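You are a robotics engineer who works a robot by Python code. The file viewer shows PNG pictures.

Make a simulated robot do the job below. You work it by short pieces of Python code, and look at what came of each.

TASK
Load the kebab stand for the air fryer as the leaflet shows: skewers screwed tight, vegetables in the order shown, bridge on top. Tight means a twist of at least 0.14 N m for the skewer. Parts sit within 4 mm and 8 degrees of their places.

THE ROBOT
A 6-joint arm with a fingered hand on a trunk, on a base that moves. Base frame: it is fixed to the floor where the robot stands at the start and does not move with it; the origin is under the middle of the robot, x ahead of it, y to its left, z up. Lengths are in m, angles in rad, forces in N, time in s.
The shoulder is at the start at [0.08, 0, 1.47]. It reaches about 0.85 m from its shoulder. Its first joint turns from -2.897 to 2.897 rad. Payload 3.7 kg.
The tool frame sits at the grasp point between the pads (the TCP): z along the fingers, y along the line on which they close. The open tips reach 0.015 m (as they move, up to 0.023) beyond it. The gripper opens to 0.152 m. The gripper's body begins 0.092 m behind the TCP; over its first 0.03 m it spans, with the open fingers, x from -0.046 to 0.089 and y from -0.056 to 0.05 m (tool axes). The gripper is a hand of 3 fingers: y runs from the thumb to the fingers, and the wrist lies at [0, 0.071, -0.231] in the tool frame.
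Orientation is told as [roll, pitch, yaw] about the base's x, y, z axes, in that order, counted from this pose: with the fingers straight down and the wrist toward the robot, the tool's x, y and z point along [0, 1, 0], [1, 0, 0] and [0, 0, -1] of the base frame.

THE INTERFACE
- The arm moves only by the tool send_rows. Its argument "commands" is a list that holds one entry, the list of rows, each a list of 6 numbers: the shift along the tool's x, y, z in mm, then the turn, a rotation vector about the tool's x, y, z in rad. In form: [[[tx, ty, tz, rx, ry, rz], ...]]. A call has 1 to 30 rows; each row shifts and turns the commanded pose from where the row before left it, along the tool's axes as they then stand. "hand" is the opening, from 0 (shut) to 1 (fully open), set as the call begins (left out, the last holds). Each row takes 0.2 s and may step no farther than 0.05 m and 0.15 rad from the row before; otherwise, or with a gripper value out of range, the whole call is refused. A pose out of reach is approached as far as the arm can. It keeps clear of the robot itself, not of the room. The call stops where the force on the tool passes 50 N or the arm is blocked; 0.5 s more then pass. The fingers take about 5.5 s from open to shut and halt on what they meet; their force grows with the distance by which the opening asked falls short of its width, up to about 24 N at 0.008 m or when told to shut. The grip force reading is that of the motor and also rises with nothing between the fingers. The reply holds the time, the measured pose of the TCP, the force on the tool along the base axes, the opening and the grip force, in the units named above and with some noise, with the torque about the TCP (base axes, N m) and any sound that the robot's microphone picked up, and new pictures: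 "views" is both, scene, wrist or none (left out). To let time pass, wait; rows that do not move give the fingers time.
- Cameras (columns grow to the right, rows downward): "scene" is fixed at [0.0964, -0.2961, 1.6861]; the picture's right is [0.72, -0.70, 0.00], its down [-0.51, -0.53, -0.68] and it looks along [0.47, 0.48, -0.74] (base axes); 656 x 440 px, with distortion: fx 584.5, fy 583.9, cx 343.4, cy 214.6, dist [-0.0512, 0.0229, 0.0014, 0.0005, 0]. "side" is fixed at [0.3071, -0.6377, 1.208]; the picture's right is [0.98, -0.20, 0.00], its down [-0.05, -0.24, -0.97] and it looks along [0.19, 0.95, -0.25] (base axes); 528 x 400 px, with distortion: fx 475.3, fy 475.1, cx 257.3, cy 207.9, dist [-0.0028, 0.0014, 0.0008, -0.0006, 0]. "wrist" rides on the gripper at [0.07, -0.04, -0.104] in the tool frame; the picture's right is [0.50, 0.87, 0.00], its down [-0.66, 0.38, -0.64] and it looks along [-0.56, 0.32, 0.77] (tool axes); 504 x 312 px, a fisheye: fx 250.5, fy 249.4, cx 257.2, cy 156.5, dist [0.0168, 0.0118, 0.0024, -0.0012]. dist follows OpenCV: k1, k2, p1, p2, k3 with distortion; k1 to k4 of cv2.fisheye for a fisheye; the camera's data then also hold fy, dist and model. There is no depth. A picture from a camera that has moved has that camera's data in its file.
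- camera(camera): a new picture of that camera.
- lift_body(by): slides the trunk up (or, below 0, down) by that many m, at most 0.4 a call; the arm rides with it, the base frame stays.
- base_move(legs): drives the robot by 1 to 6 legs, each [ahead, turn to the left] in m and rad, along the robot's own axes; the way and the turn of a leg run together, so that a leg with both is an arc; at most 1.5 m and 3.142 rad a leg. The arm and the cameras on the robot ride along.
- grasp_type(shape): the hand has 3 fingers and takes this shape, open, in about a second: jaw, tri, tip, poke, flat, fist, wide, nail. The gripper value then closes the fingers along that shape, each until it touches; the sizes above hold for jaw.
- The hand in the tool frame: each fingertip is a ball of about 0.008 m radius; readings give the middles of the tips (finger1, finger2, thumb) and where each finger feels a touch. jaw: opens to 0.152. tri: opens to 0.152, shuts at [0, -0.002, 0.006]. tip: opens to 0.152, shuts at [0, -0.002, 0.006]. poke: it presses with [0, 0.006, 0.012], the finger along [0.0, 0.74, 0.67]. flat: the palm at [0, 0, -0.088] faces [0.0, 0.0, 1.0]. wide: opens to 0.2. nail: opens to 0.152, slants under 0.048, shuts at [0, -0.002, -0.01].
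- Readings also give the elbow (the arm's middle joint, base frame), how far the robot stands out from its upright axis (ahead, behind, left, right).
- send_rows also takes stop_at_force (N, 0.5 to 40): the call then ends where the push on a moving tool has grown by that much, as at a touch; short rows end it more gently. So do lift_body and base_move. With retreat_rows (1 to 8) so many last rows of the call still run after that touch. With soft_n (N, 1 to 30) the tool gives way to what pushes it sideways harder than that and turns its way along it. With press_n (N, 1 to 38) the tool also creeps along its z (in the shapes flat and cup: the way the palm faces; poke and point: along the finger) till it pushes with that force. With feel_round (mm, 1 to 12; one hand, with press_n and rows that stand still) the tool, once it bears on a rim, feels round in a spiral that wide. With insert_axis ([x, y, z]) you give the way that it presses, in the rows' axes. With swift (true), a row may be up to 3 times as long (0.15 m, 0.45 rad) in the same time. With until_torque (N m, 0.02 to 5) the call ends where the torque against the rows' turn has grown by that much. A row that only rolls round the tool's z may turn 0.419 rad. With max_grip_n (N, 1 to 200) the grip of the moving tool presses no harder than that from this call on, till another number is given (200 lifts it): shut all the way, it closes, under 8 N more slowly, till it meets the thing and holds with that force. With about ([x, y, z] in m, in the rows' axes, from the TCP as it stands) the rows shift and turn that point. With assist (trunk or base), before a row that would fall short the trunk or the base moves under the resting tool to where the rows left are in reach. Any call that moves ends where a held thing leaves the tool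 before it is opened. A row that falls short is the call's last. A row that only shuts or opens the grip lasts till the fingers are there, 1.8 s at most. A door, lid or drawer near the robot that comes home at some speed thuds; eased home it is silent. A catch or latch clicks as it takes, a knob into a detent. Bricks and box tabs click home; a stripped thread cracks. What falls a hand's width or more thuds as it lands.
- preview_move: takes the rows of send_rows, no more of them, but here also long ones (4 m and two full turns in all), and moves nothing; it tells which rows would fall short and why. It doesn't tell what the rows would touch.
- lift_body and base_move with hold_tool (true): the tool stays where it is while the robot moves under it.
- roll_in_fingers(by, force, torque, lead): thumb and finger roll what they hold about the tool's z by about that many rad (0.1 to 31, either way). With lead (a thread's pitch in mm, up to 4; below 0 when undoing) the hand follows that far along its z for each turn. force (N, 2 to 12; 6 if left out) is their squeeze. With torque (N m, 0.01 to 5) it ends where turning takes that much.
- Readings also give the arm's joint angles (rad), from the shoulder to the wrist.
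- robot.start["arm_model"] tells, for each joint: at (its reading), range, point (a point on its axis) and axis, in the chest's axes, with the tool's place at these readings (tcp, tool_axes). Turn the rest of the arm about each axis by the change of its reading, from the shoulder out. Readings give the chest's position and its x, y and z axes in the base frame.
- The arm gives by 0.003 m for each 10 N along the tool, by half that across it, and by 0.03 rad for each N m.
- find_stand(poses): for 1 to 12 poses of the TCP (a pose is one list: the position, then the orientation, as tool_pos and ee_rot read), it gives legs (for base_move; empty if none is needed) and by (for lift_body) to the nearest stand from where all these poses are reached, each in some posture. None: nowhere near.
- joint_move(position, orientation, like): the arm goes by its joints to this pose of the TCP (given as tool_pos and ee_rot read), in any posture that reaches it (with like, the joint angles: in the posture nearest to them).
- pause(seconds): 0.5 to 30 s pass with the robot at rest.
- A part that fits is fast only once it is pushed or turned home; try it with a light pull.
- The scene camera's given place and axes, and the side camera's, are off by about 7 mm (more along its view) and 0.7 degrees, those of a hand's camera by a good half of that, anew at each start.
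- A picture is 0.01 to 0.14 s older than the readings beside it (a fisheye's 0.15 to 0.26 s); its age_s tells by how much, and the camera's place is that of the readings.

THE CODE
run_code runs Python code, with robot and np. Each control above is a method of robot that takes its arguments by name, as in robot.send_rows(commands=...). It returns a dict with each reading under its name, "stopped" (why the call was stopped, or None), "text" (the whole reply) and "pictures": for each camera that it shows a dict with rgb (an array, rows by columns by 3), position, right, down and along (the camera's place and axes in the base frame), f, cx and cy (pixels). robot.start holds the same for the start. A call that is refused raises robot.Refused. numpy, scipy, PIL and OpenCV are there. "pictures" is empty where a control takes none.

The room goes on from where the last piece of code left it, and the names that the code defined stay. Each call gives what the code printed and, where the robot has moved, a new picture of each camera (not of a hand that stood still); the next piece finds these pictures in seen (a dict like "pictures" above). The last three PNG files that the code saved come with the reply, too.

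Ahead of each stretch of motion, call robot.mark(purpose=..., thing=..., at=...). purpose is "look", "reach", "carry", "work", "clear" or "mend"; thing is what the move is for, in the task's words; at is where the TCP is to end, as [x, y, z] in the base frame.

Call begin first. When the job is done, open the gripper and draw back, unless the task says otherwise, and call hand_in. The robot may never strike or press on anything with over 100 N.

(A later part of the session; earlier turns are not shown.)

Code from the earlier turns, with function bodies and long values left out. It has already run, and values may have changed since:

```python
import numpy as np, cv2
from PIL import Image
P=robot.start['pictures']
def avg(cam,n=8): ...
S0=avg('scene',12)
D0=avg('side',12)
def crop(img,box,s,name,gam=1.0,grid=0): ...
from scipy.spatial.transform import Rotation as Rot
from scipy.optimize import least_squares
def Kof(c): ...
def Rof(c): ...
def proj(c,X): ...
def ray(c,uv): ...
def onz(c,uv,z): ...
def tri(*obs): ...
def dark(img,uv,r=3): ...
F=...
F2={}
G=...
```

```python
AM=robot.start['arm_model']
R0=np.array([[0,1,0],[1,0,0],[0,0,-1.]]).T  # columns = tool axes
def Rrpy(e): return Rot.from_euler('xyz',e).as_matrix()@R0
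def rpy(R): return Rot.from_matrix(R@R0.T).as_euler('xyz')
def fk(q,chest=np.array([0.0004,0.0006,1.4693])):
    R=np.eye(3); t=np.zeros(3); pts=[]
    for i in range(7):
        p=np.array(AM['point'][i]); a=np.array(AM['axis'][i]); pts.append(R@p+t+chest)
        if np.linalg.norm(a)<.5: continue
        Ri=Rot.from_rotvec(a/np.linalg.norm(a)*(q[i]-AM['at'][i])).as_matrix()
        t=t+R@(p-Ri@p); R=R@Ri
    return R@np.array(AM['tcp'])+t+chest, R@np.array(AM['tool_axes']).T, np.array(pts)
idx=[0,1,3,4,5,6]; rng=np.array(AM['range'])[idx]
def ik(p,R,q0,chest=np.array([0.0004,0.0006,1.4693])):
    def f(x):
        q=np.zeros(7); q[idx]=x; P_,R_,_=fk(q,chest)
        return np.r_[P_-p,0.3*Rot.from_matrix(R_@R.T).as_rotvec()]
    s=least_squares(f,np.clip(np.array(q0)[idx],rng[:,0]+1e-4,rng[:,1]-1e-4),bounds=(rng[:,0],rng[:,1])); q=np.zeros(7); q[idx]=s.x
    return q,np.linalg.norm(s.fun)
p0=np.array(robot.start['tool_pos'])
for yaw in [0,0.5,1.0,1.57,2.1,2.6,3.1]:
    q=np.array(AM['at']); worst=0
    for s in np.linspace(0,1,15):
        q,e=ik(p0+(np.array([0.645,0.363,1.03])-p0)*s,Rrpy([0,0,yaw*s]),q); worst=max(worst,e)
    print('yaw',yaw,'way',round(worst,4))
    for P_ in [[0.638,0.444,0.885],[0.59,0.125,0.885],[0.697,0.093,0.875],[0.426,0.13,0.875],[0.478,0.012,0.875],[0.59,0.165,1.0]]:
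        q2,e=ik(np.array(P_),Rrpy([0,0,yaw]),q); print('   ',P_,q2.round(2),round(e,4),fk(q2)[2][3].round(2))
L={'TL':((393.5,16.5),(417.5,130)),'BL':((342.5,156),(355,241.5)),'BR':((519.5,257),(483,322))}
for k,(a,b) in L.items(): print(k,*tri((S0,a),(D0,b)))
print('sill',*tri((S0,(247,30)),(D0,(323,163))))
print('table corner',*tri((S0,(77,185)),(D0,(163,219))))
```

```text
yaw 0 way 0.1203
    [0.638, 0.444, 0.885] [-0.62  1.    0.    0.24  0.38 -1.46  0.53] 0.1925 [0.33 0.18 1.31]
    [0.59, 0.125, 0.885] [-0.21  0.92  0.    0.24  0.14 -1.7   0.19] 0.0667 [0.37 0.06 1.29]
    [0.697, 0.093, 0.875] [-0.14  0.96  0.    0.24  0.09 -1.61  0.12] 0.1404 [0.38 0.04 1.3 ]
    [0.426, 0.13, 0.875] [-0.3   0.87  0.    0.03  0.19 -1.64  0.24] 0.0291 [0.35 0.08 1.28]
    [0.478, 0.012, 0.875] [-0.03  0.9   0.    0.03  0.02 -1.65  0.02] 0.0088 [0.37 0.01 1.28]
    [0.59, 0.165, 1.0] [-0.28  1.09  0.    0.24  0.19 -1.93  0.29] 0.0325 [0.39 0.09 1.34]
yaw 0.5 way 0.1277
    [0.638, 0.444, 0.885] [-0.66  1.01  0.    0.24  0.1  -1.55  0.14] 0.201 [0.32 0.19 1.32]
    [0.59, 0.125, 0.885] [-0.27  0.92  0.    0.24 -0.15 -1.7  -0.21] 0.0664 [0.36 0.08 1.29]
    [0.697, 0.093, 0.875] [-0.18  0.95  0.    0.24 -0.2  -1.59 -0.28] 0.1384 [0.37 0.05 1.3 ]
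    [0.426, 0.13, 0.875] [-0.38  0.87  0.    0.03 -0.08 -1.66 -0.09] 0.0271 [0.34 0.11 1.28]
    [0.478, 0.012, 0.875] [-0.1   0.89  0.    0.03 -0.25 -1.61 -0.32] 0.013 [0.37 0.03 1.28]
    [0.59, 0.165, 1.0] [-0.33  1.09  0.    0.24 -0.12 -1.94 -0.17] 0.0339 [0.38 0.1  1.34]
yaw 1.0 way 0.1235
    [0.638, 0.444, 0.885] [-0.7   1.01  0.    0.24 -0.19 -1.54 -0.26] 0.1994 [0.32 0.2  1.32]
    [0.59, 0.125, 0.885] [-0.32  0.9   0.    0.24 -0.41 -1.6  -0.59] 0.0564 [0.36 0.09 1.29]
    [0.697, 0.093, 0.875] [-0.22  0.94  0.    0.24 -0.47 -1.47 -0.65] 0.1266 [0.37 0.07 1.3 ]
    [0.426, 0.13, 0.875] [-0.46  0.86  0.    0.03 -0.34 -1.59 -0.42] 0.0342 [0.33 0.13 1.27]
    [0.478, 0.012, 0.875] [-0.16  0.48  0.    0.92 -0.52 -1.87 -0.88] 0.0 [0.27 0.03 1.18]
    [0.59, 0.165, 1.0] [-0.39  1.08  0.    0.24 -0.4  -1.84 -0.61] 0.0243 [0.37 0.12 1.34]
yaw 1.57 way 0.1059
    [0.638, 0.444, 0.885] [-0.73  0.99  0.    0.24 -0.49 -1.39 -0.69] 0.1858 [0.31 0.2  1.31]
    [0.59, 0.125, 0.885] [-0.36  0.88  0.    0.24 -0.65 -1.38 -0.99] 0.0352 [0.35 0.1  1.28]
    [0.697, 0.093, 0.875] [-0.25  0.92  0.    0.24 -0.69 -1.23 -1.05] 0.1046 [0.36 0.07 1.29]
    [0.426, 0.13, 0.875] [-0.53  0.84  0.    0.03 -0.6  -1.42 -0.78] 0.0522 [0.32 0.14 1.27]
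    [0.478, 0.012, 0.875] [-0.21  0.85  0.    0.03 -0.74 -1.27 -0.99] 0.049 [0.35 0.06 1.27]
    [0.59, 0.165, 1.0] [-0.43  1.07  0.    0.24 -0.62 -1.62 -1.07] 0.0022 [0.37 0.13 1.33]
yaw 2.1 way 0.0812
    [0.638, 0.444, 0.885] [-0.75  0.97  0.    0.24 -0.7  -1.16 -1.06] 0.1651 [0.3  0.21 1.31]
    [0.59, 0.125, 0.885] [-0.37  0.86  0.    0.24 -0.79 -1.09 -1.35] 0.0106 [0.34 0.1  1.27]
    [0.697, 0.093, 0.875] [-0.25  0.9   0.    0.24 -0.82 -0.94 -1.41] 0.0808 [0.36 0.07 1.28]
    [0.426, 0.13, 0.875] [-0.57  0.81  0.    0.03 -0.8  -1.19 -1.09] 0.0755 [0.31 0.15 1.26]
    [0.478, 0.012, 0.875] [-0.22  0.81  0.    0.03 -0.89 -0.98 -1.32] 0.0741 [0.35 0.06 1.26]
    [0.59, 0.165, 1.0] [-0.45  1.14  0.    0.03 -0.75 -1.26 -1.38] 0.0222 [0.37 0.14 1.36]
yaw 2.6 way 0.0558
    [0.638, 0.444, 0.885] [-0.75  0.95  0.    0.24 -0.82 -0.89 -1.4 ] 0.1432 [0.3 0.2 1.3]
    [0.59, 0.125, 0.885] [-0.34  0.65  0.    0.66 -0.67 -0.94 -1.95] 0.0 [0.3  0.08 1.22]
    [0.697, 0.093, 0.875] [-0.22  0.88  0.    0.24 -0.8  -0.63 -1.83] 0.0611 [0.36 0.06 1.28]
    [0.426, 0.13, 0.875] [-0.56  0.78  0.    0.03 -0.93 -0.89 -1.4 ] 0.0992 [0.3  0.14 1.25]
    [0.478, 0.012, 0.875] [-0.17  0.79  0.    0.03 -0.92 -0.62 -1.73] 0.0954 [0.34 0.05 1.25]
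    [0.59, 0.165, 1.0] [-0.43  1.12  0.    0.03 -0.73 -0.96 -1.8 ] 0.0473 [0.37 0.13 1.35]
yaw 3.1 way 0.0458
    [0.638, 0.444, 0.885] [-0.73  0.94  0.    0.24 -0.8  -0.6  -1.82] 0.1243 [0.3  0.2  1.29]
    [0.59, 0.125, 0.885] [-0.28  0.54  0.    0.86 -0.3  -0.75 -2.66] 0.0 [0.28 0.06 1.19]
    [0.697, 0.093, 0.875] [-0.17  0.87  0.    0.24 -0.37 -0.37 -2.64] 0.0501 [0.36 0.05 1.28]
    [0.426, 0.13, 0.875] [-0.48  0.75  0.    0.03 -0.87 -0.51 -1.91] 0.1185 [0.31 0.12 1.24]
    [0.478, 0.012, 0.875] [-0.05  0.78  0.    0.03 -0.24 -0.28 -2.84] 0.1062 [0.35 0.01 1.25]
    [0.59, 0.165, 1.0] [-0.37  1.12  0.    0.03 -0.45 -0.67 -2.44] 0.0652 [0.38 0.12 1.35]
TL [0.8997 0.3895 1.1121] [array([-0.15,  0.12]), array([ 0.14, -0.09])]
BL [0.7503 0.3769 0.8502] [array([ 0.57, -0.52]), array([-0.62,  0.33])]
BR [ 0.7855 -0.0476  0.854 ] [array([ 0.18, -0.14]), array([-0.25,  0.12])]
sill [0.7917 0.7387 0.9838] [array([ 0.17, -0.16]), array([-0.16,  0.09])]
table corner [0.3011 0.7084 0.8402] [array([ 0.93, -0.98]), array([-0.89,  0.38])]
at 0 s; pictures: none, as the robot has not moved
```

```python
PT={'sk1':[0.638,0.444,0.885],'sk1h':[0.638,0.444,1.01],'zuc1':[0.576,0.429,0.875],'B':[0.59,0.125,0.885],'corn2':[0.697,0.093,0.875],'oni2':[0.426,0.13,0.875],'car2':[0.478,0.012,0.875],'top':[0.59,0.165,1.01]}
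for dz in [-0.25,-0.32,-0.38]:
  ch=np.array([0.0004,0.0006,1.4693+dz])
  for yaw in [1.05,1.57,2.1,2.6,-1.57,-2.1]:
    print('dz',dz,'yaw',yaw)
    for k,P_ in PT.items():
        q2,e=ik(np.array(P_),Rrpy([0,0,yaw]),[-0.5,0.7,0,1.2,-0.6*np.sign(yaw),-1.3,-0.8*yaw],ch); print('   ',k,q2.round(2),round(e,4),fk(q2,ch)[2][3].round(2))
```

```text
67] 0.0318 [0.36 0.2  1.23]
    zuc1 [-0.67  1.14  0.    0.55  0.27 -1.04  2.72] 0.0 [0.33 0.2  1.11]
    B [-0.13  0.71  0.    1.52  0.54 -1.73  2.46] 0.0 [0.33 0.03 0.98]
    corn2 [-0.05  1.08  0.    0.68  0.58 -1.37  2.15] 0.0 [0.4  0.02 1.09]
    oni2 [-0.22  0.33  0.    2.23  0.54 -1.98  2.68] 0.0 [0.22 0.03 0.91]
    car2 [ 0.13  0.42  0.    2.03  0.72 -2.01  2.43] 0.0056 [ 0.25 -0.02  0.92]
    top [-0.22  0.96  0.    1.54  0.53 -1.93  2.65] 0.0 [0.37 0.06 1.05]
dz -0.32 yaw 1.05
    sk1 [-0.71  1.45  0.    0.2  -0.26 -2.01 -0.41] 0.1348 [0.34 0.22 1.14]
    sk1h [-0.7   1.68  0.    0.03 -0.27 -2.01 -0.44] 0.1445 [0.34 0.22 1.22]
    zuc1 [-0.74  1.48  0.    0.08 -0.23 -2.01 -0.36] 0.0929 [0.33 0.23 1.15]
    B [-0.32  1.48  0.    0.03 -0.5  -2.01 -0.86] 0.0323 [0.41 0.11 1.15]
    corn2 [-0.23  1.41  0.    0.24 -0.55 -1.99 -0.95] 0.0499 [0.41 0.08 1.13]
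    oni2 [-0.4   1.34  0.    0.03 -0.44 -2.01 -0.82] 0.1686 [0.39 0.13 1.11]
    car2 [-0.1   0.53  0.    1.68 -0.93 -2.01 -1.67] 0.1867 [0.28 0.02 0.87]
    top [-0.35  1.66  0.    0.03 -0.51 -2.01 -0.94] 0.0878 [0.4  0.12 1.21]
dz -0.32 yaw 1.57
    sk1 [-0.75  1.43  0.    0.24 -0.53 -1.87 -0.92] 0.1187 [0.33 0.23 1.14]
    sk1h [-0.75  1.6   0.    0.23 -0.58 -2.01 -1.02] 0.1233 [0.33 0.23 1.2 ]
    zuc1 [-0.79  1.41  0.    0.24 -0.52 -1.96 -0.9 ] 0.0763 [0.32 0.24 1.13]
    B [-0.36  1.3   0.    0.46 -0.72 -2.01 -1.46] 0.0452 [0.4  0.12 1.09]
    corn2 [-0.26  1.4   0.    0.24 -0.68 -1.74 -1.39] 0.0251 [0.41 0.09 1.13]
    oni2 [-0.47  0.39  0.    1.96 -1.01 -2.01 -1.9 ] 0.1677 [0.23 0.07 0.85]
    car2 [-0.19  0.52  0.    1.87 -0.98 -2.01 -2.12] 0.1109 [0.28 0.04 0.87]
    top [-0.43  1.71  0.    0.03 -0.7  -2.01 -1.38] 0.0294 [0.38 0.14 1.23]
dz -0.32 yaw 2.1
    sk1 [-0.77  1.42  0.    0.24 -0.68 -1.61 -1.36] 0.0933 [0.33 0.24 1.13]
    sk1h [-0.77  1.6   0.    0.24 -0.7  -1.74 -1.48] 0.0972 [0.32 0.24 1.19]
    zuc1 [-0.82  1.4   0.    0.24 -0.67 -1.71 -1.35] 0.0514 [0.31 0.25 1.13]
    B [-0.37  0.91  0.    1.38 -0.78 -2.01 -2.18] 0.0044 [0.35 0.11 0.97]
    corn2 [-0.26  1.29  0.    0.49 -0.67 -1.56 -1.91] 0.0 [0.41 0.09 1.09]
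    oni2 [-0.55  0.42  0.    2.08 -0.97 -2.01 -2.3 ] 0.0968 [0.23 0.09 0.85]
    car2 [-0.21  0.51  0.    2.04 -0.81 -2.01 -2.5 ] 0.0529 [0.27 0.04 0.87]
    top [-0.44  1.31  0.    0.93 -0.82 -2.01 -2.15] 0.041 [0.39 0.14 1.1 ]
dz -0.32 yaw 2.6
    sk1 [-0.77  1.41  0.    0.24 -0.68 -1.34 -1.77] 0.0664 [0.33 0.24 1.13]
    sk1h [-0.77  1.6   0.    0.24 -0.67 -1.47 -1.88] 0.07 [0.33 0.24 1.19]
    zuc1 [-0.82  1.4   0.    0.24 -0.68 -1.44 -1.75] 0.0243 [0.31 0.25 1.12]
    B [-0.34  0.83  0.    1.58 -0.55 -1.87 -2.57] 0.0 [0.34 0.09 0.94]
    corn2 [-0.23  1.1   0.    0.92 -0.47 -1.48 -2.46] 0.0 [0.39 0.07 1.02]
    oni2 [-0.54  0.42  0.    2.21 -0.74 -2.01 -2.63] 0.0526 [0.23 0.09 0.85]
    car2 [-0.15  0.5   0.    2.18 -0.49 -2.01 -2.82] 0.0249 [0.27 0.03 0.87]
    top [-0.42  1.14  0.    1.41 -0.63 -2.01 -2.62] 0.0104 [0.38 0.13 1.04]
dz -0.32 yaw -1.57
    sk1 [-0.59  1.41  0.    0.24  0.6  -1.17  2.05] 0.051 [0.36 0.19 1.13]
    sk1h [-0.59  1.6   0.    0.24  0.57 -1.32  2.16] 0.0545 [0.36 0.19 1.19]
    zuc1 [-0.63  1.4   0.    0.24  0.59 -1.23  2.11] 0.0045 [0.36 0.2  1.12]
    B [-0.11  0.92  0.    1.34  0.79 -2.01  2.13] 0.0097 [0.37 0.03 0.97]
    corn2 [-0.04  1.4   0.    0.24  0.7  -1.58  1.63] 0.0089 [0.42 0.01 1.12]
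    oni2 [-0.16  0.42  0.    2.13  0.91 -2.01  2.42] 0.0773 [0.25 0.03 0.85]
    car2 [ 0.13  0.52  0.    1.89  0.97 -2.01  2.16] 0.1034 [ 0.28 -0.03  0.87]
    top [-0.18  1.25  0.    1.08  0.81 -2.01  2.27] 0.0348 [0.41 0.06 1.08]
dz -0.32 yaw -2.1
    sk1 [-0.63  1.41  0.    0.24  0.31 -0.94  2.64] 0.0326 [0.36 0.2  1.13]
    sk1h [-0.63  1.6   0.    0.24  0.28 -1.12  2.7 ] 0.0363 [0.35 0.2  1.2 ]
    zuc1 [-0.67  1.19  0.    0.71  0.25 -1.24  2.77] 0.0 [0.34 0.21 1.05]
    B [-0.13  0.83  0.    1.57  0.56 -1.88  2.55] 0.0 [0.35 0.04 0.95]
    corn2 [-0.05  1.15  0.    0.8   0.57 -1.53  2.25] 0.0 [0.41 0.02 1.04]
    oni2 [-0.21  0.42  0.    2.27  0.59 -2.01  2.77] 0.0416 [0.25 0.04 0.85]
    car2 [ 0.14  0.51  0.    2.06  0.78 -2.01  2.54] 0.0484 [ 0.28 -0.03  0.87]
    top [-0.21  1.12  0.    1.47  0.55 -2.01  2.71] 0.0055 [0.4  0.07 1.03]
dz -0.38 yaw 1.05
    sk1 [-0.71  1.57  0.    0.1  -0.26 -2.01 -0.42] 0.1366 [0.34 0.22 1.12]
    sk1h [-0.7   1.75  0.    0.03 -0.29 -2.01 -0.47] 0.158 [0.33 0.21 1.18]
    zuc1 [-0.74  1.57  0.    0.03 -0.23 -2.01 -0.38] 0.0976 [0.33 0.23 1.12]
    B [-0.3   1.56  0.    0.03 -0.52 -2.01 -0.94] 0.0585 [0.41 0.1  1.12]
    corn2 [-0.23  1.54  0.    0.13 -0.56 -2.01 -0.97] 0.0499 [0.41 0.08 1.11]
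    oni2 [-0.74  0.98  0.    2.57 -2.61 -2.01 -3.  ] 0.2132 [0.3  0.21 0.93]
    car2 [-0.16  0.61  0.    1.82 -1.24 -2.01 -1.97] 0.2115 [0.3  0.04 0.83]
    top [-0.34  1.75  0.    0.03 -0.55 -2.01 -1.02] 0.1115 [0.39 0.11 1.18]
dz -0.38 yaw 1.57
    sk1 [-0.75  1.51  0.    0.24 -0.55 -1.94 -0.97] 0.1188 [0.33 0.23 1.1 ]
    sk1h [-0.75  1.72  0.    0.16 -0.59 -2.01 -1.04] 0.1321 [0.32 0.23 1.17]
    zuc1 [-0.79  1.52  0.    0.19 -0.54 -2.01 -0.93] 0.0758 [0.32 0.24 1.11]
    B [-0.36  1.6   0.    0.03 -0.69 -1.94 -1.36] 0.0454 [0.4  0.12 1.13]
    corn2 [-0.26  1.5   0.    0.24 -0.7  -1.81 -1.45] 0.0241 [0.41 0.09 1.1 ]
    oni2 [-0.57  0.55  0.    2.04 -1.37 -2.01 -2.24] 0.1897 [0.26 0.11 0.82]
    car2 [-0.23  0.63  0.    1.91 -1.16 -2.01 -2.3 ] 0.136 [0.3  0.05 0.83]
    top [-0.41  1.8   0.    0.03 -0.72 -2.01 -1.46] 0.034 [0.38 0.13 1.2 ]
dz -0.38 yaw 2.1
    sk1 [-0.77  1.5   0.    0.24 -0.69 -1.68 -1.42] 0.093 [0.33 0.24 1.1 ]
    sk1h [-0.77  1.69  0.    0.24 -0.71 -1.79 -1.52] 0.1053 [0.32 0.23 1.16]
    zuc1 [-0.82  1.49  0.    0.24 -0.69 -1.78 -1.41] 0.0505 [0.32 0.25 1.1 ]
    B [-0.37  1.05  0.    1.29 -0.81 -2.01 -2.24] 0.028 [0.37 0.11 0.95]
    corn2 [-0.26  1.37  0.    0.52 -0.67 -1.65 -1.98] 0.0 [0.41 0.09 1.06]
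    oni2 [-0.6   0.54  0.    2.1  -1.15 -2.01 -2.48] 0.1238 [0.25 0.12 0.82]
    car2 [-0.24  0.62  0.    2.04 -0.92 -2.01 -2.61] 0.0844 [0.3  0.05 0.83]
    top [-0.44  1.56  0.    0.62 -0.79 -2.01 -2.1 ] 0.0427 [0.39 0.15 1.12]
dz -0.38 yaw 2.6
    sk1 [-0.77  1.5   0.    0.24 -0.67 -1.41 -1.83] 0.0658 [0.33 0.24 1.1 ]
    sk1h [-0.77  1.69  0.    0.24 -0.67 -1.53 -1.93] 0.0781 [0.32 0.23 1.16]
    zuc1 [-0.82  1.49  0.    0.24 -0.68 -1.51 -1.81] 0.0232 [0.31 0.25 1.1 ]
    B [-0.34  0.95  0.    1.58 -0.57 -1.98 -2.64] 0.0 [0.36 0.1  0.92]
    corn2 [-0.23  1.19  0.    0.94 -0.46 -1.59 -2.51] 0.0 [0.4  0.08 1.  ]
    oni2 [-0.58  0.53  0.    2.21 -0.86 -2.01 -2.74] 0.0876 [0.25 0.11 0.81]
    car2 [-0.17  0.6   0.    2.16 -0.55 -2.01 -2.88] 0.0632 [0.3  0.04 0.83]
    top [-0.42  1.31  0.    1.24 -0.65 -2.01 -2.64] 0.0235 [0.39 0.14 1.04]
dz -0.38 yaw -1.57
    sk1 [-0.59  1.5   0.    0.24  0.59 -1.24  2.11] 0.0503 [0.37 0.19 1.1 ]
    sk1h [-0.59  1.69  0.    0.24  0.57 -1.38  2.2 ] 0.0627 [0.36 0.19 1.16]
    zuc1 [-0.63  1.49  0.    0.24  0.57 -1.31  2.17] 0.0034 [0.36 0.2  1.1 ]
    B [-0.11  1.06  0.    1.23  0.82 -2.01  2.19] 0.0328 [0.39 0.03 0.95]
    corn2 [-0.04  1.49  0.    0.24  0.7  -1.66  1.69] 0.0078 [0.42 0.01 1.1 ]
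    oni2 [-0.12  0.54  0.    2.14  1.06 -2.01  2.57] 0.1071 [0.28 0.02 0.81]
    car2 [ 0.18  0.63  0.    1.92  1.14 -2.01  2.33] 0.1289 [ 0.31 -0.04  0.83]
    top [-0.19  1.48  0.    0.81  0.79 -2.01  2.24] 0.0405 [0.42 0.06 1.09]
dz -0.38 yaw -2.1
    sk1 [-0.63  1.5   0.    0.24  0.3  -1.04  2.67] 0.0319 [0.36 0.2  1.1 ]
    sk1h [-0.63  1.69  0.    0.24  0.27 -1.19  2.73] 0.0447 [0.35 0.2  1.17]
    zuc1 [-0.67  1.28  0.    0.73  0.24 -1.35  2.8 ] 0.0 [0.34 0.21 1.03]
    B [-0.13  0.96  0.    1.57  0.59 -1.98  2.63] 0.0 [0.38 0.04 0.92]
    corn2 [-0.05  1.24  0.    0.82  0.57 -1.62  2.31] 0.0 [0.41 0.02 1.01]
    oni2 [-0.17  0.52  0.    2.26  0.69 -2.01  2.85] 0.0799 [0.28 0.03 0.81]
    car2 [ 0.17  0.62  0.    2.06  0.88 -2.01  2.64] 0.0808 [ 0.3  -0.04  0.83]
    top [-0.21  1.29  0.    1.31  0.57 -2.01  2.73] 0.0198 [0.41 0.07 1.03]
at 0 s; pictures: none, as the robot has not moved
```

```python
for uv in [(77,186),(150,247),(250,330),(375,434)]: print(onz(S0,uv,0.845))
poses=[list(v)+[0,0,-2.1] for v in PT.values()]
r=robot.find_stand(poses=poses); print(r['text'])
W0=avg('wrist',6)
crop(W0['rgb'],(0,0,504,312),3,'a.png',0.7,50)
crop(S0['rgb'],(0,150,400,440),3,'b.png',0.6,50)
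def margin(q): 
    x=q[idx]; return np.minimum(x-rng[:,0],rng[:,1]-x)
def ikw(p,yaw,base,dz,q0=None):
    Rb=Rot.from_euler('z',base[2]).as_matrix()
    pl=Rb.T@(np.array(p)-np.array([base[0],base[1],0]))
    if q0 is None: q0=[-np.arctan2(pl[1],pl[0]-.08),0.6,0,1.5,0.5,-1.4,2.3]
    return ik(pl,Rrpy([0,0,yaw-base[2]]),q0,np.array([0,0,1.4693+dz]))
for base in [(0.035,0.07,1.0),(0.03,0.13,0.5),(0.03,0.17,0.2)]:
  for dz in [-0.15,-0.2]:
    print(base,dz)
    for k,P_ in PT.items():
        q,e=ikw(P_,-2.1,base,dz); print('   ',k,q.round(2),round(e,4))
```

```text
[0.2958 0.6987 0.845 ]
[0.3181 0.4498 0.845 ]
[0.3423 0.1785 0.845 ]
[ 0.3643 -0.0868  0.845 ]
legs: None
by: None
(0.035, 0.07, 1.0) -0.15
    sk1 [ 0.56  1.13  0.    0.24  0.52 -0.82  2.29] 0.0052
    sk1h [ 0.56  1.09  0.    0.8   0.39 -1.3   2.55] 0.0
    zuc1 [ 0.54  0.73  0.    1.05  0.39 -1.19  2.53] 0.0
    B [ 1.15  0.61  0.    1.31  0.64 -1.61  2.08] 0.0
    corn2 [ 1.18  1.12  0.    0.24  0.72 -1.15  1.68] 0.0182
    oni2 [ 1.22  0.14  0.    2.03  0.69 -1.84  2.19] 0.0
    car2 [ 1.47  0.38  0.    1.67  0.74 -1.9   1.93] 0.0
    top [ 1.07  0.75  0.    1.55  0.65 -1.87  2.36] 0.0
(0.035, 0.07, 1.0) -0.2
    sk1 [ 0.56  1.06  0.    0.57  0.43 -1.07  2.44] 0.0
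    sk1h [ 0.56  1.15  0.    0.85  0.38 -1.41  2.59] 0.0
    zuc1 [ 0.54  0.75  0.    1.18  0.37 -1.34  2.59] 0.0
    B [ 1.15  0.65  0.    1.42  0.65 -1.74  2.17] 0.0
    corn2 [ 1.18  1.2   0.    0.24  0.69 -1.23  1.75] 0.0058
    oni2 [ 1.22  0.22  0.    2.14  0.73 -1.99  2.32] 0.0
    car2 [ 1.47  0.44  0.    1.77  0.79 -2.01  2.05] 0.0026
    top [ 1.07  0.84  0.    1.58  0.67 -1.97  2.44] 0.0
(0.03, 0.13, 0.5) -0.15
    sk1 [ 0.1   0.86  0.    0.81  0.44 -1.12  2.42] 0.0
    sk1h [ 0.1   0.95  0.    1.11  0.39 -1.47  2.58] 0.0
    zuc1 [ 0.07  0.61  0.    1.28  0.39 -1.3   2.54] 0.0
    B [ 0.73  0.56  0.    1.4   0.67 -1.69  2.05] 0.0
    corn2 [ 0.74  1.11  0.    0.24  0.72 -1.2   1.64] 0.0068
    oni2 [ 0.83  0.11  0.    2.07  0.73 -1.91  2.12] 0.0
    car2 [ 1.07  0.37  0.    1.68  0.77 -1.96  1.87] 0.0
    top [ 0.64  0.7   0.    1.65  0.69 -1.94  2.36] 0.0
(0.03, 0.13, 0.5) -0.2
    sk1 [ 0.1   0.88  0.    0.97  0.41 -1.28  2.5 ] 0.0
    sk1h [ 0.1   1.03  0.    1.14  0.39 -1.58  2.63] 0.0
    zuc1 [ 0.07  0.65  0.    1.39  0.38 -1.45  2.6 ] 0.0
    B [ 0.73  0.61  0.    1.51  0.68 -1.81  2.15] 0.0
    corn2 [ 0.74  1.06  0.    0.55  0.67 -1.41  1.82] 0.0
    oni2 [ 0.82  0.17  0.    2.18  0.77 -2.01  2.25] 0.0109
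    car2 [ 1.06  0.42  0.    1.77  0.8  -2.01  1.98] 0.0182
    top [ 0.64  0.8   0.    1.66  0.73 -2.01  2.43] 0.009
(0.03, 0.17, 0.2) -0.15
    sk1 [-0.18  0.79  0.    0.95  0.44 -1.19  2.43] 0.0
    sk1h [-0.18  0.9   0.    1.21  0.41 -1.53  2.59] 0.0
    zuc1 [-0.2   0.56  0.    1.36  0.41 -1.35  2.53] 0.0
    B [ 0.47  0.55  0.    1.42  0.68 -1.72  2.02] 0.0
    corn2 [ 0.47  1.11  0.    0.24  0.72 -1.23  1.62] 0.0042
    oni2 [ 0.59  0.11  0.    2.08  0.75 -1.95  2.08] 0.0
    car2 [ 0.81  0.38  0.    1.67  0.77 -1.98  1.84] 0.0
    top [ 0.38  0.69  0.    1.67  0.72 -1.97  2.34] 0.0
(0.03, 0.17, 0.2) -0.2
    sk1 [-0.18  0.82  0.    1.09  0.42 -1.34  2.5 ] 0.0
    sk1h [-0.18  0.98  0.    1.25  0.41 -1.64  2.63] 0.0
    zuc1 [-0.2   0.61  0.    1.47  0.4  -1.49  2.59] 0.0
    B [ 0.47  0.6   0.    1.53  0.7  -1.84  2.13] 0.0
    corn2 [ 0.47  1.03  0.    0.61  0.68 -1.46  1.81] 0.0
    oni2 [ 0.58  0.15  0.    2.18  0.79 -2.01  2.2 ] 0.0186
    car2 [ 0.8   0.42  0.    1.75  0.81 -2.01  1.94] 0.0247
    top [ 0.38  0.78  0.    1.67  0.75 -2.01  2.42] 0.017
at 0 s; pictures: scene, wrist, side, a.png, b.png
```

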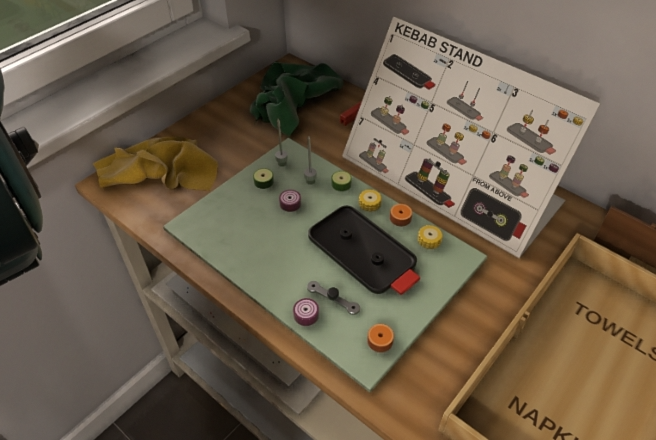

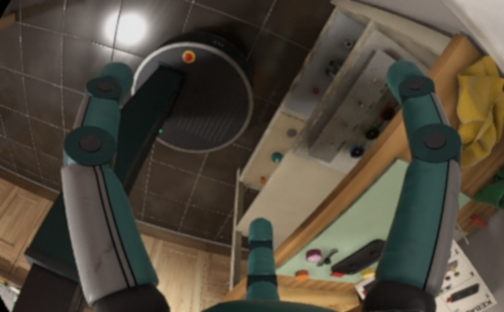

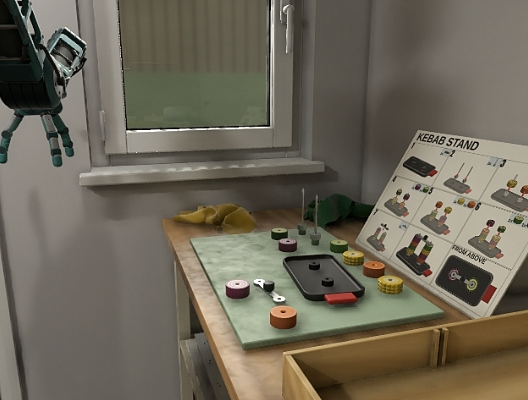

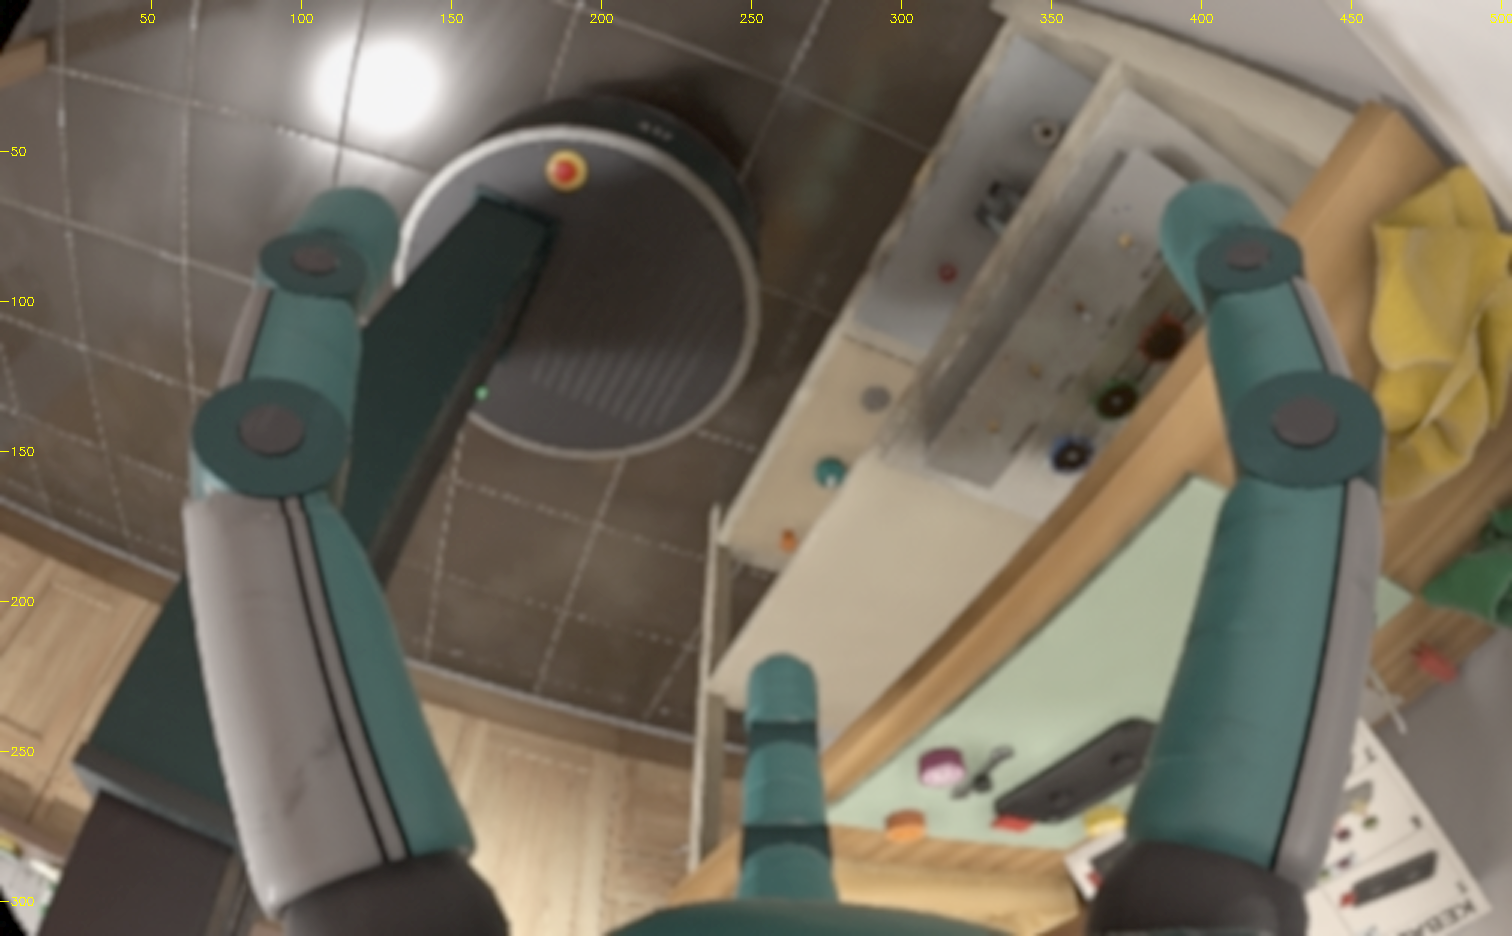

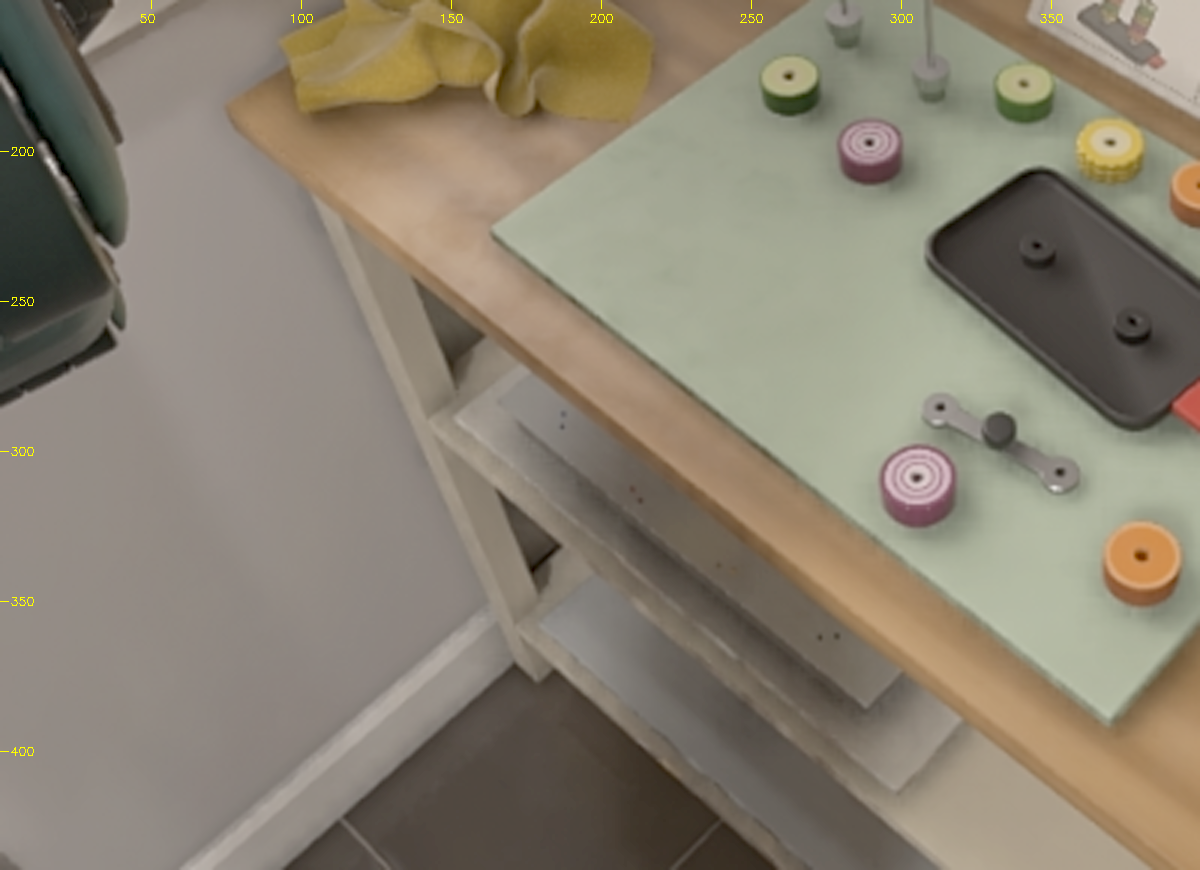

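```python
print('leg foot',onz(S0,(178,377),0.0), onz(W0,(231,290),0), onz(W0,(238,168),0))
PT2={'sk1':([0.638,0.444,0.885],[-2.1,-2.3]),'zuc2':([0.683,0.313,0.875],[-2.1,-2.4]),'corn2':([0.697,0.093,0.875],[-2.1,-2.4,-2.7]),'oni2h':([0.426,0.13,0.94],[-2.1,-2.4,-2.6]),'car2h':([0.478,0.012,0.94],[-2.1,-2.5,-2.8]),'topA':([0.59,0.207,1.02],[-2.1,-2.3]),'topB':([0.59,0.125,1.02],[-2.1,-2.3])}
def drive(legs):
    x=y=h=0
    for d,t in legs:
        for i in range(50):
            h+=t/100; x+=d/50*np.cos(h); y+=d/50*np.sin(h); h+=t/100
    return (x,y,h)
for legs in [[[0,1.0],[0.10,0]],[[0,1.4],[0.12,-0.7]],[[0,1.6],[0.15,-0.9]],[[0,1.7],[0.17,-0.9]],[[0,1.2],[0.14,0]]]:
  base=drive(legs)
  for dz in [-0.12,-0.15]:
    print(legs,np.round(base,3),dz)
    for k,(P_,ys) in PT2.items():
        s=''
        for y_ in ys:
            q,e=ikw(P_,y_,base,dz); s+=' | %.1f: q4 %.2f q6 %.2f q7 %.2f e%.0f'%(y_,q[3],q[5],q[6],e*1000)
        print('   ',k,s)
```

```text
leg foot [0.3205 0.6783 0.    ] [ 1.3524 -2.4657  0.    ] [ 0.4384 -0.4309  0.    ]
[[0, 1.0], [0.1, 0]] [0.054 0.084 1.   ] -0.12
    sk1  | -2.1: q4 0.48 q6 -0.90 q7 2.33 e0 | -2.3: q4 0.62 q6 -0.88 q7 2.63 e0
    zuc2  | -2.1: q4 0.24 q6 -0.91 q7 1.96 e2 | -2.4: q4 0.60 q6 -0.91 q7 2.45 e0
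    corn2  | -2.1: q4 0.24 q6 -1.13 q7 1.62 e15 | -2.4: q4 0.24 q6 -0.95 q7 1.90 e1 | -2.7: q4 0.64 q6 -0.96 q7 2.38 e0
    oni2h  | -2.1: q4 2.16 q6 -1.99 q7 2.26 e0 | -2.4: q4 2.23 q6 -1.85 q7 2.47 e0 | -2.6: q4 2.27 q6 -1.78 q7 2.62 e0
    car2h  | -2.1: q4 1.78 q6 -2.01 q7 1.99 e5 | -2.5: q4 1.90 q6 -1.84 q7 2.30 e0 | -2.8: q4 1.97 q6 -1.72 q7 2.53 e0
    topA  | -2.1: q4 1.63 q6 -1.85 q7 2.40 e0 | -2.3: q4 1.69 q6 -1.79 q7 2.56 e0
    topB  | -2.1: q4 1.59 q6 -1.91 q7 2.28 e0 | -2.3: q4 1.66 q6 -1.84 q7 2.43 e0
[[0, 1.0], [0.1, 0]] [0.054 0.084 1.   ] -0.15
    sk1  | -2.1: q4 0.69 q6 -1.05 q7 2.42 e0 | -2.3: q4 0.78 q6 -1.02 q7 2.68 e0
    zuc2  | -2.1: q4 0.58 q6 -1.11 q7 2.13 e0 | -2.4: q4 0.77 q6 -1.04 q7 2.52 e0
    corn2  | -2.1: q4 0.24 q6 -1.18 q7 1.67 e6 | -2.4: q4 0.60 q6 -1.16 q7 2.07 e0 | -2.7: q4 0.80 q6 -1.09 q7 2.45 e0
    oni2h  | -2.1: q4 2.21 q6 -2.01 q7 2.32 e15 | -2.4: q4 2.29 q6 -1.95 q7 2.54 e0 | -2.6: q4 2.33 q6 -1.89 q7 2.68 e0
    car2h  | -2.1: q4 1.82 q6 -2.01 q7 2.05 e23 | -2.5: q4 1.96 q6 -1.92 q7 2.36 e0 | -2.8: q4 2.03 q6 -1.81 q7 2.59 e0
    topA  | -2.1: q4 1.66 q6 -1.91 q7 2.45 e0 | -2.3: q4 1.72 q6 -1.86 q7 2.60 e0
    topB  | -2.1: q4 1.62 q6 -1.97 q7 2.33 e0 | -2.3: q4 1.69 q6 -1.91 q7 2.48 e0
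[[0, 1.4], [0.12, -0.7]] [0.058 0.102 0.7  ] -0.12
    sk1  | -2.1: q4 0.80 q6 -1.05 q7 2.44 e0 | -2.3: q4 0.87 q6 -1.00 q7 2.70 e0
    zuc2  | -2.1: q4 0.73 q6 -1.12 q7 2.15 e0 | -2.4: q4 0.87 q6 -1.04 q7 2.52 e0
    corn2  | -2.1: q4 0.36 q6 -1.21 q7 1.67 e0 | -2.4: q4 0.73 q6 -1.17 q7 2.07 e0 | -2.7: q4 0.89 q6 -1.08 q7 2.43 e0
    oni2h  | -2.1: q4 2.23 q6 -2.01 q7 2.25 e2 | -2.4: q4 2.30 q6 -1.88 q7 2.46 e0 | -2.6: q4 2.34 q6 -1.80 q7 2.61 e0
    car2h  | -2.1: q4 1.85 q6 -2.01 q7 1.99 e16 | -2.5: q4 1.98 q6 -1.88 q7 2.29 e0 | -2.8: q4 2.05 q6 -1.75 q7 2.52 e0
    topA  | -2.1: q4 1.75 q6 -1.90 q7 2.43 e0 | -2.3: q4 1.80 q6 -1.84 q7 2.58 e0
    topB  | -2.1: q4 1.70 q6 -1.96 q7 2.31 e0 | -2.3: q4 1.76 q6 -1.89 q7 2.46 e0
[[0, 1.4], [0.12, -0.7]] [0.058 0.102 0.7  ] -0.15
    sk1  | -2.1: q4 0.93 q6 -1.16 q7 2.49 e0 | -2.3: q4 0.99 q6 -1.11 q7 2.73 e0
    zuc2  | -2.1: q4 0.87 q6 -1.23 q7 2.22 e0 | -2.4: q4 0.99 q6 -1.14 q7 2.57 e0
    corn2  | -2.1: q4 0.65 q6 -1.37 q7 1.81 e0 | -2.4: q4 0.87 q6 -1.28 q7 2.14 e0 | -2.7: q4 1.01 q6 -1.18 q7 2.48 e0
    oni2h  | -2.1: q4 2.29 q6 -2.01 q7 2.31 e21 | -2.4: q4 2.36 q6 -1.98 q7 2.54 e0 | -2.6: q4 2.40 q6 -1.91 q7 2.67 e0
    car2h  | -2.1: q4 1.89 q6 -2.01 q7 2.05 e34 | -2.5: q4 2.03 q6 -1.96 q7 2.36 e0 | -2.8: q4 2.10 q6 -1.85 q7 2.58 e0
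    topA  | -2.1: q4 1.77 q6 -1.96 q7 2.49 e0 | -2.3: q4 1.83 q6 -1.91 q7 2.63 e0
    topB  | -2.1: q4 1.72 q6 -2.01 q7 2.36 e4 | -2.3: q4 1.79 q6 -1.96 q7 2.51 e0
[[0, 1.6], [0.15, -0.9]] [0.059 0.132 0.7  ] -0.12
    sk1  | -2.1: q4 0.93 q6 -1.13 q7 2.41 e0 | -2.3: q4 0.99 q6 -1.08 q7 2.66 e0
    zuc2  | -2.1: q4 0.79 q6 -1.18 q7 2.12 e0 | -2.4: q4 0.93 q6 -1.08 q7 2.47 e0
    corn2  | -2.1: q4 0.24 q6 -1.19 q7 1.58 e4 | -2.4: q4 0.65 q6 -1.17 q7 1.99 e0 | -2.7: q4 0.84 q6 -1.08 q7 2.36 e0
    oni2h  | -2.1: q4 2.19 q6 -2.01 q7 2.17 e12 | -2.4: q4 2.27 q6 -1.92 q7 2.39 e0 | -2.6: q4 2.31 q6 -1.83 q7 2.53 e0
    car2h  | -2.1: q4 1.77 q6 -2.01 q7 1.92 e21 | -2.5: q4 1.91 q6 -1.89 q7 2.23 e0 | -2.8: q4 1.99 q6 -1.77 q7 2.46 e0
    topA  | -2.1: q4 1.74 q6 -1.92 q7 2.39 e0 | -2.3: q4 1.80 q6 -1.86 q7 2.54 e0
    topB  | -2.1: q4 1.67 q6 -1.98 q7 2.26 e0 | -2.3: q4 1.73 q6 -1.91 q7 2.41 e0
[[0, 1.6], [0.15, -0.9]] [0.059 0.132 0.7  ] -0.15
    sk1  | -2.1: q4 1.04 q6 -1.23 q7 2.46 e0 | -2.3: q4 1.09 q6 -1.18 q7 2.69 e0
    zuc2  | -2.1: q4 0.92 q6 -1.28 q7 2.19 e0 | -2.4: q4 1.04 q6 -1.19 q7 2.52 e0
    corn2  | -2.1: q4 0.53 q6 -1.36 q7 1.73 e0 | -2.4: q4 0.81 q6 -1.28 q7 2.08 e0 | -2.7: q4 0.96 q6 -1.19 q7 2.42 e0
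    oni2h  | -2.1: q4 2.25 q6 -2.01 q7 2.23 e31 | -2.4: q4 2.33 q6 -2.01 q7 2.47 e2 | -2.6: q4 2.37 q6 -1.94 q7 2.61 e0
    car2h  | -2.1: q4 1.82 q6 -2.01 q7 1.98 e39 | -2.5: q4 1.97 q6 -1.97 q7 2.30 e0 | -2.8: q4 2.04 q6 -1.86 q7 2.52 e0
    topA  | -2.1: q4 1.77 q6 -1.99 q7 2.45 e0 | -2.3: q4 1.83 q6 -1.93 q7 2.59 e0
    topB  | -2.1: q4 1.68 q6 -2.01 q7 2.31 e9 | -2.3: q4 1.76 q6 -1.97 q7 2.46 e0
[[0, 1.7], [0.17, -0.9]] [0.052 0.156 0.8  ] -0.12
    sk1  | -2.1: q4 0.92 q6 -1.15 q7 2.35 e0 | -2.3: q4 0.99 q6 -1.09 q7 2.59 e0
    zuc2  | -2.1: q4 0.67 q6 -1.16 q7 2.03 e0 | -2.4: q4 0.85 q6 -1.07 q7 2.39 e0
    corn2  | -2.1: q4 0.24 q6 -1.19 q7 1.54 e20 | -2.4: q4 0.24 q6 -1.01 q7 1.80 e5 | -2.7: q4 0.58 q6 -0.99 q7 2.24 e0
    oni2h  | -2.1: q4 2.11 q6 -2.01 q7 2.11 e17 | -2.4: q4 2.19 q6 -1.94 q7 2.33 e0 | -2.6: q4 2.23 q6 -1.85 q7 2.47 e0
    car2h  | -2.1: q4 1.64 q6 -2.01 q7 1.85 e18 | -2.5: q4 1.79 q6 -1.88 q7 2.17 e0 | -2.8: q4 1.88 q6 -1.75 q7 2.41 e0
    topA  | -2.1: q4 1.66 q6 -1.92 q7 2.33 e0 | -2.3: q4 1.72 q6 -1.85 q7 2.48 e0
    topB  | -2.1: q4 1.56 q6 -1.97 q7 2.18 e0 | -2.3: q4 1.63 q6 -1.89 q7 2.34 e0
[[0, 1.7], [0.17, -0.9]] [0.052 0.156 0.8  ] -0.15
    sk1  | -2.1: q4 1.03 q6 -1.25 q7 2.40 e0 | -2.3: q4 1.09 q6 -1.19 q7 2.63 e0
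    zuc2  | -2.1: q4 0.82 q6 -1.27 q7 2.11 e0 | -2.4: q4 0.97 q6 -1.18 q7 2.45 e0
    corn2  | -2.1: q4 0.24 q6 -1.25 q7 1.58 e11 | -2.4: q4 0.50 q6 -1.18 q7 1.94 e0 | -2.7: q4 0.76 q6 -1.12 q7 2.32 e0
    oni2h  | -2.1: q4 2.16 q6 -2.01 q7 2.17 e36 | -2.4: q4 2.24 q6 -2.01 q7 2.41 e4 | -2.6: q4 2.29 q6 -1.95 q7 2.55 e0
    car2h  | -2.1: q4 1.68 q6 -2.01 q7 1.91 e36 | -2.5: q4 1.85 q6 -1.95 q7 2.24 e0 | -2.8: q4 1.93 q6 -1.84 q7 2.46 e0
    topA  | -2.1: q4 1.69 q6 -1.98 q7 2.38 e0 | -2.3: q4 1.75 q6 -1.92 q7 2.53 e0
    topB  | -2.1: q4 1.58 q6 -2.01 q7 2.24 e5 | -2.3: q4 1.66 q6 -1.95 q7 2.39 e0
[[0, 1.2], [0.14, 0]] [0.051 0.13  1.2  ] -0.12
    sk1  | -2.1: q4 0.56 q6 -0.99 q7 2.25 e0 | -2.3: q4 0.69 q6 -0.95 q7 2.52 e0
    zuc2  | -2.1: q4 0.24 q6 -0.95 q7 1.87 e10 | -2.4: q4 0.39 q6 -0.85 q7 2.26 e0
    corn2  | -2.1: q4 0.24 q6 -1.15 q7 1.55 e38 | -2.4: q4 0.24 q6 -0.97 q7 1.81 e24 | -2.7: q4 0.24 q6 -0.80 q7 2.13 e12
    oni2h  | -2.1: q4 2.03 q6 -2.01 q7 2.14 e5 | -2.4: q4 2.11 q6 -1.89 q7 2.35 e0 | -2.6: q4 2.15 q6 -1.81 q7 2.50 e0
    car2h  | -2.1: q4 1.58 q6 -2.01 q7 1.87 e2 | -2.5: q4 1.72 q6 -1.82 q7 2.19 e0 | -2.8: q4 1.80 q6 -1.70 q7 2.43 e0
    topA  | -2.1: q4 1.52 q6 -1.85 q7 2.29 e0 | -2.3: q4 1.59 q6 -1.78 q7 2.45 e0
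    topB  | -2.1: q4 1.43 q6 -1.90 q7 2.15 e0 | -2.3: q4 1.50 q6 -1.82 q7 2.32 e0
[[0, 1.2], [0.14, 0]] [0.051 0.13  1.2  ] -0.15
    sk1  | -2.1: q4 0.74 q6 -1.12 q7 2.33 e0 | -2.3: q4 0.83 q6 -1.07 q7 2.58 e0
    zuc2  | -2.1: q4 0.24 q6 -1.01 q7 1.91 e1 | -2.4: q4 0.66 q6 -1.03 q7 2.38 e0
    corn2  | -2.1: q4 0.24 q6 -1.20 q7 1.59 e29 | -2.4: q4 0.24 q6 -1.02 q7 1.85 e14 | -2.7: q4 0.24 q6 -0.85 q7 2.17 e2
    oni2h  | -2.1: q4 2.08 q6 -2.01 q7 2.20 e24 | -2.4: q4 2.17 q6 -1.98 q7 2.43 e0 | -2.6: q4 2.21 q6 -1.90 q7 2.57 e0
    car2h  | -2.1: q4 1.60 q6 -2.01 q7 1.93 e20 | -2.5: q4 1.77 q6 -1.90 q7 2.25 e0 | -2.8: q4 1.85 q6 -1.78 q7 2.48 e0
    topA  | -2.1: q4 1.55 q6 -1.91 q7 2.35 e0 | -2.3: q4 1.62 q6 -1.85 q7 2.50 e0
    topB  | -2.1: q4 1.46 q6 -1.95 q7 2.21 e0 | -2.3: q4 1.53 q6 -1.88 q7 2.37 e0
at 0 s; pictures: none, as the robot has not moved
```

```python
from scipy.spatial.transform import Slerp
last=robot.start
LOG=[]
def pose(r=None):
    r=r or last
    return np.array(r['tool_pos'],float),Rrpy(r['ee_rot'])
def show(r,full=False):
    if full: print(r['text']); return
    print('t',r.get('clock'),'stop',r['stopped'],'pos',r.get('tool_pos'),'rot',r.get('ee_rot'),'F',r.get('wrist_force'),'T',r.get('ft_torque'),'w',r.get('grip_width'),'g',r.get('grasp_force'))
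def do(fn,full=False,**kw):
    global last
    r=getattr(robot,fn)(**kw); LOG.append((fn,kw,r))
    if 'tool_pos' in r: last=r
    show(r,full); return r
def torows(p,R,poses):
    rows=[]
    for p2,R2 in poses:
        rows.append([float(x) for x in np.r_[R.T@(p2-p)*1000,Rot.from_matrix(R.T@R2).as_rotvec()]]); p,R=p2,R2
    return rows
def plan(way,Rend=None,start=None,step=0.035,rstep=0.12,blend=0.03,turn=(0,1),nmin=2):
    """smooth way through the points (corners rounded), eased at both ends"""
    p,R=start or pose(); Rend=R if Rend is None else Rend
    pts=[p]+[np.array(w,float) for w in way]; dense=[pts[0]]
    for i in range(1,len(pts)-1):
        a,b,c=pts[i-1],pts[i],pts[i+1]; la,lc=np.linalg.norm(b-a),np.linalg.norm(c-b)
        bl=blend[i-1] if isinstance(blend,(list,tuple)) else blend
        s=b+(a-b)/la*min(bl,la/2); e=b+(c-b)/lc*min(bl,lc/2)
        for t in np.linspace(0,1,12): dense.append((1-t)**2*s+2*t*(1-t)*b+t*t*e)
    dense.append(pts[-1]); dense=np.array(dense)
    cum=np.r_[0,np.cumsum(np.linalg.norm(np.diff(dense,axis=0),axis=1))]+np.arange(len(dense))*1e-12
    sl=Slerp([0,1],Rot.from_matrix([R,Rend]))
    for n in range(nmin,61):
        v=np.minimum(np.minimum(np.arange(n)+1,n-np.arange(n))/3.,1); s=np.cumsum(v)/v.sum()
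        poses=[(np.array([np.interp(x*cum[-1],cum,dense[:,k]) for k in range(3)]),sl(np.clip((x-turn[0])/(turn[1]-turn[0]),0,1)).as_matrix()) for x in s]
        rows=torows(p,R,poses); A=np.array(rows)
        if np.linalg.norm(A[:,:3],axis=1).max()<=step*1000 and np.linalg.norm(A[:,3:],axis=1).max()<=rstep: break
    return rows
def Y(y): return Rrpy([0,0,y])
rows=plan([[0.28,0.46,1.055],[0.51,0.35,1.05]],Y(-2.05),blend=0.1)
print(len(rows)); print(robot.preview_move(commands=[rows])['text'])
```

```text
20
every row is in reach
fingertips at the last pose, as now bent (base frame): [[0.554, 0.278, 1.044], [0.425, 0.346, 1.044], [0.548, 0.424, 1.044]]
at 0 s; pictures: scene, wrist, side
```

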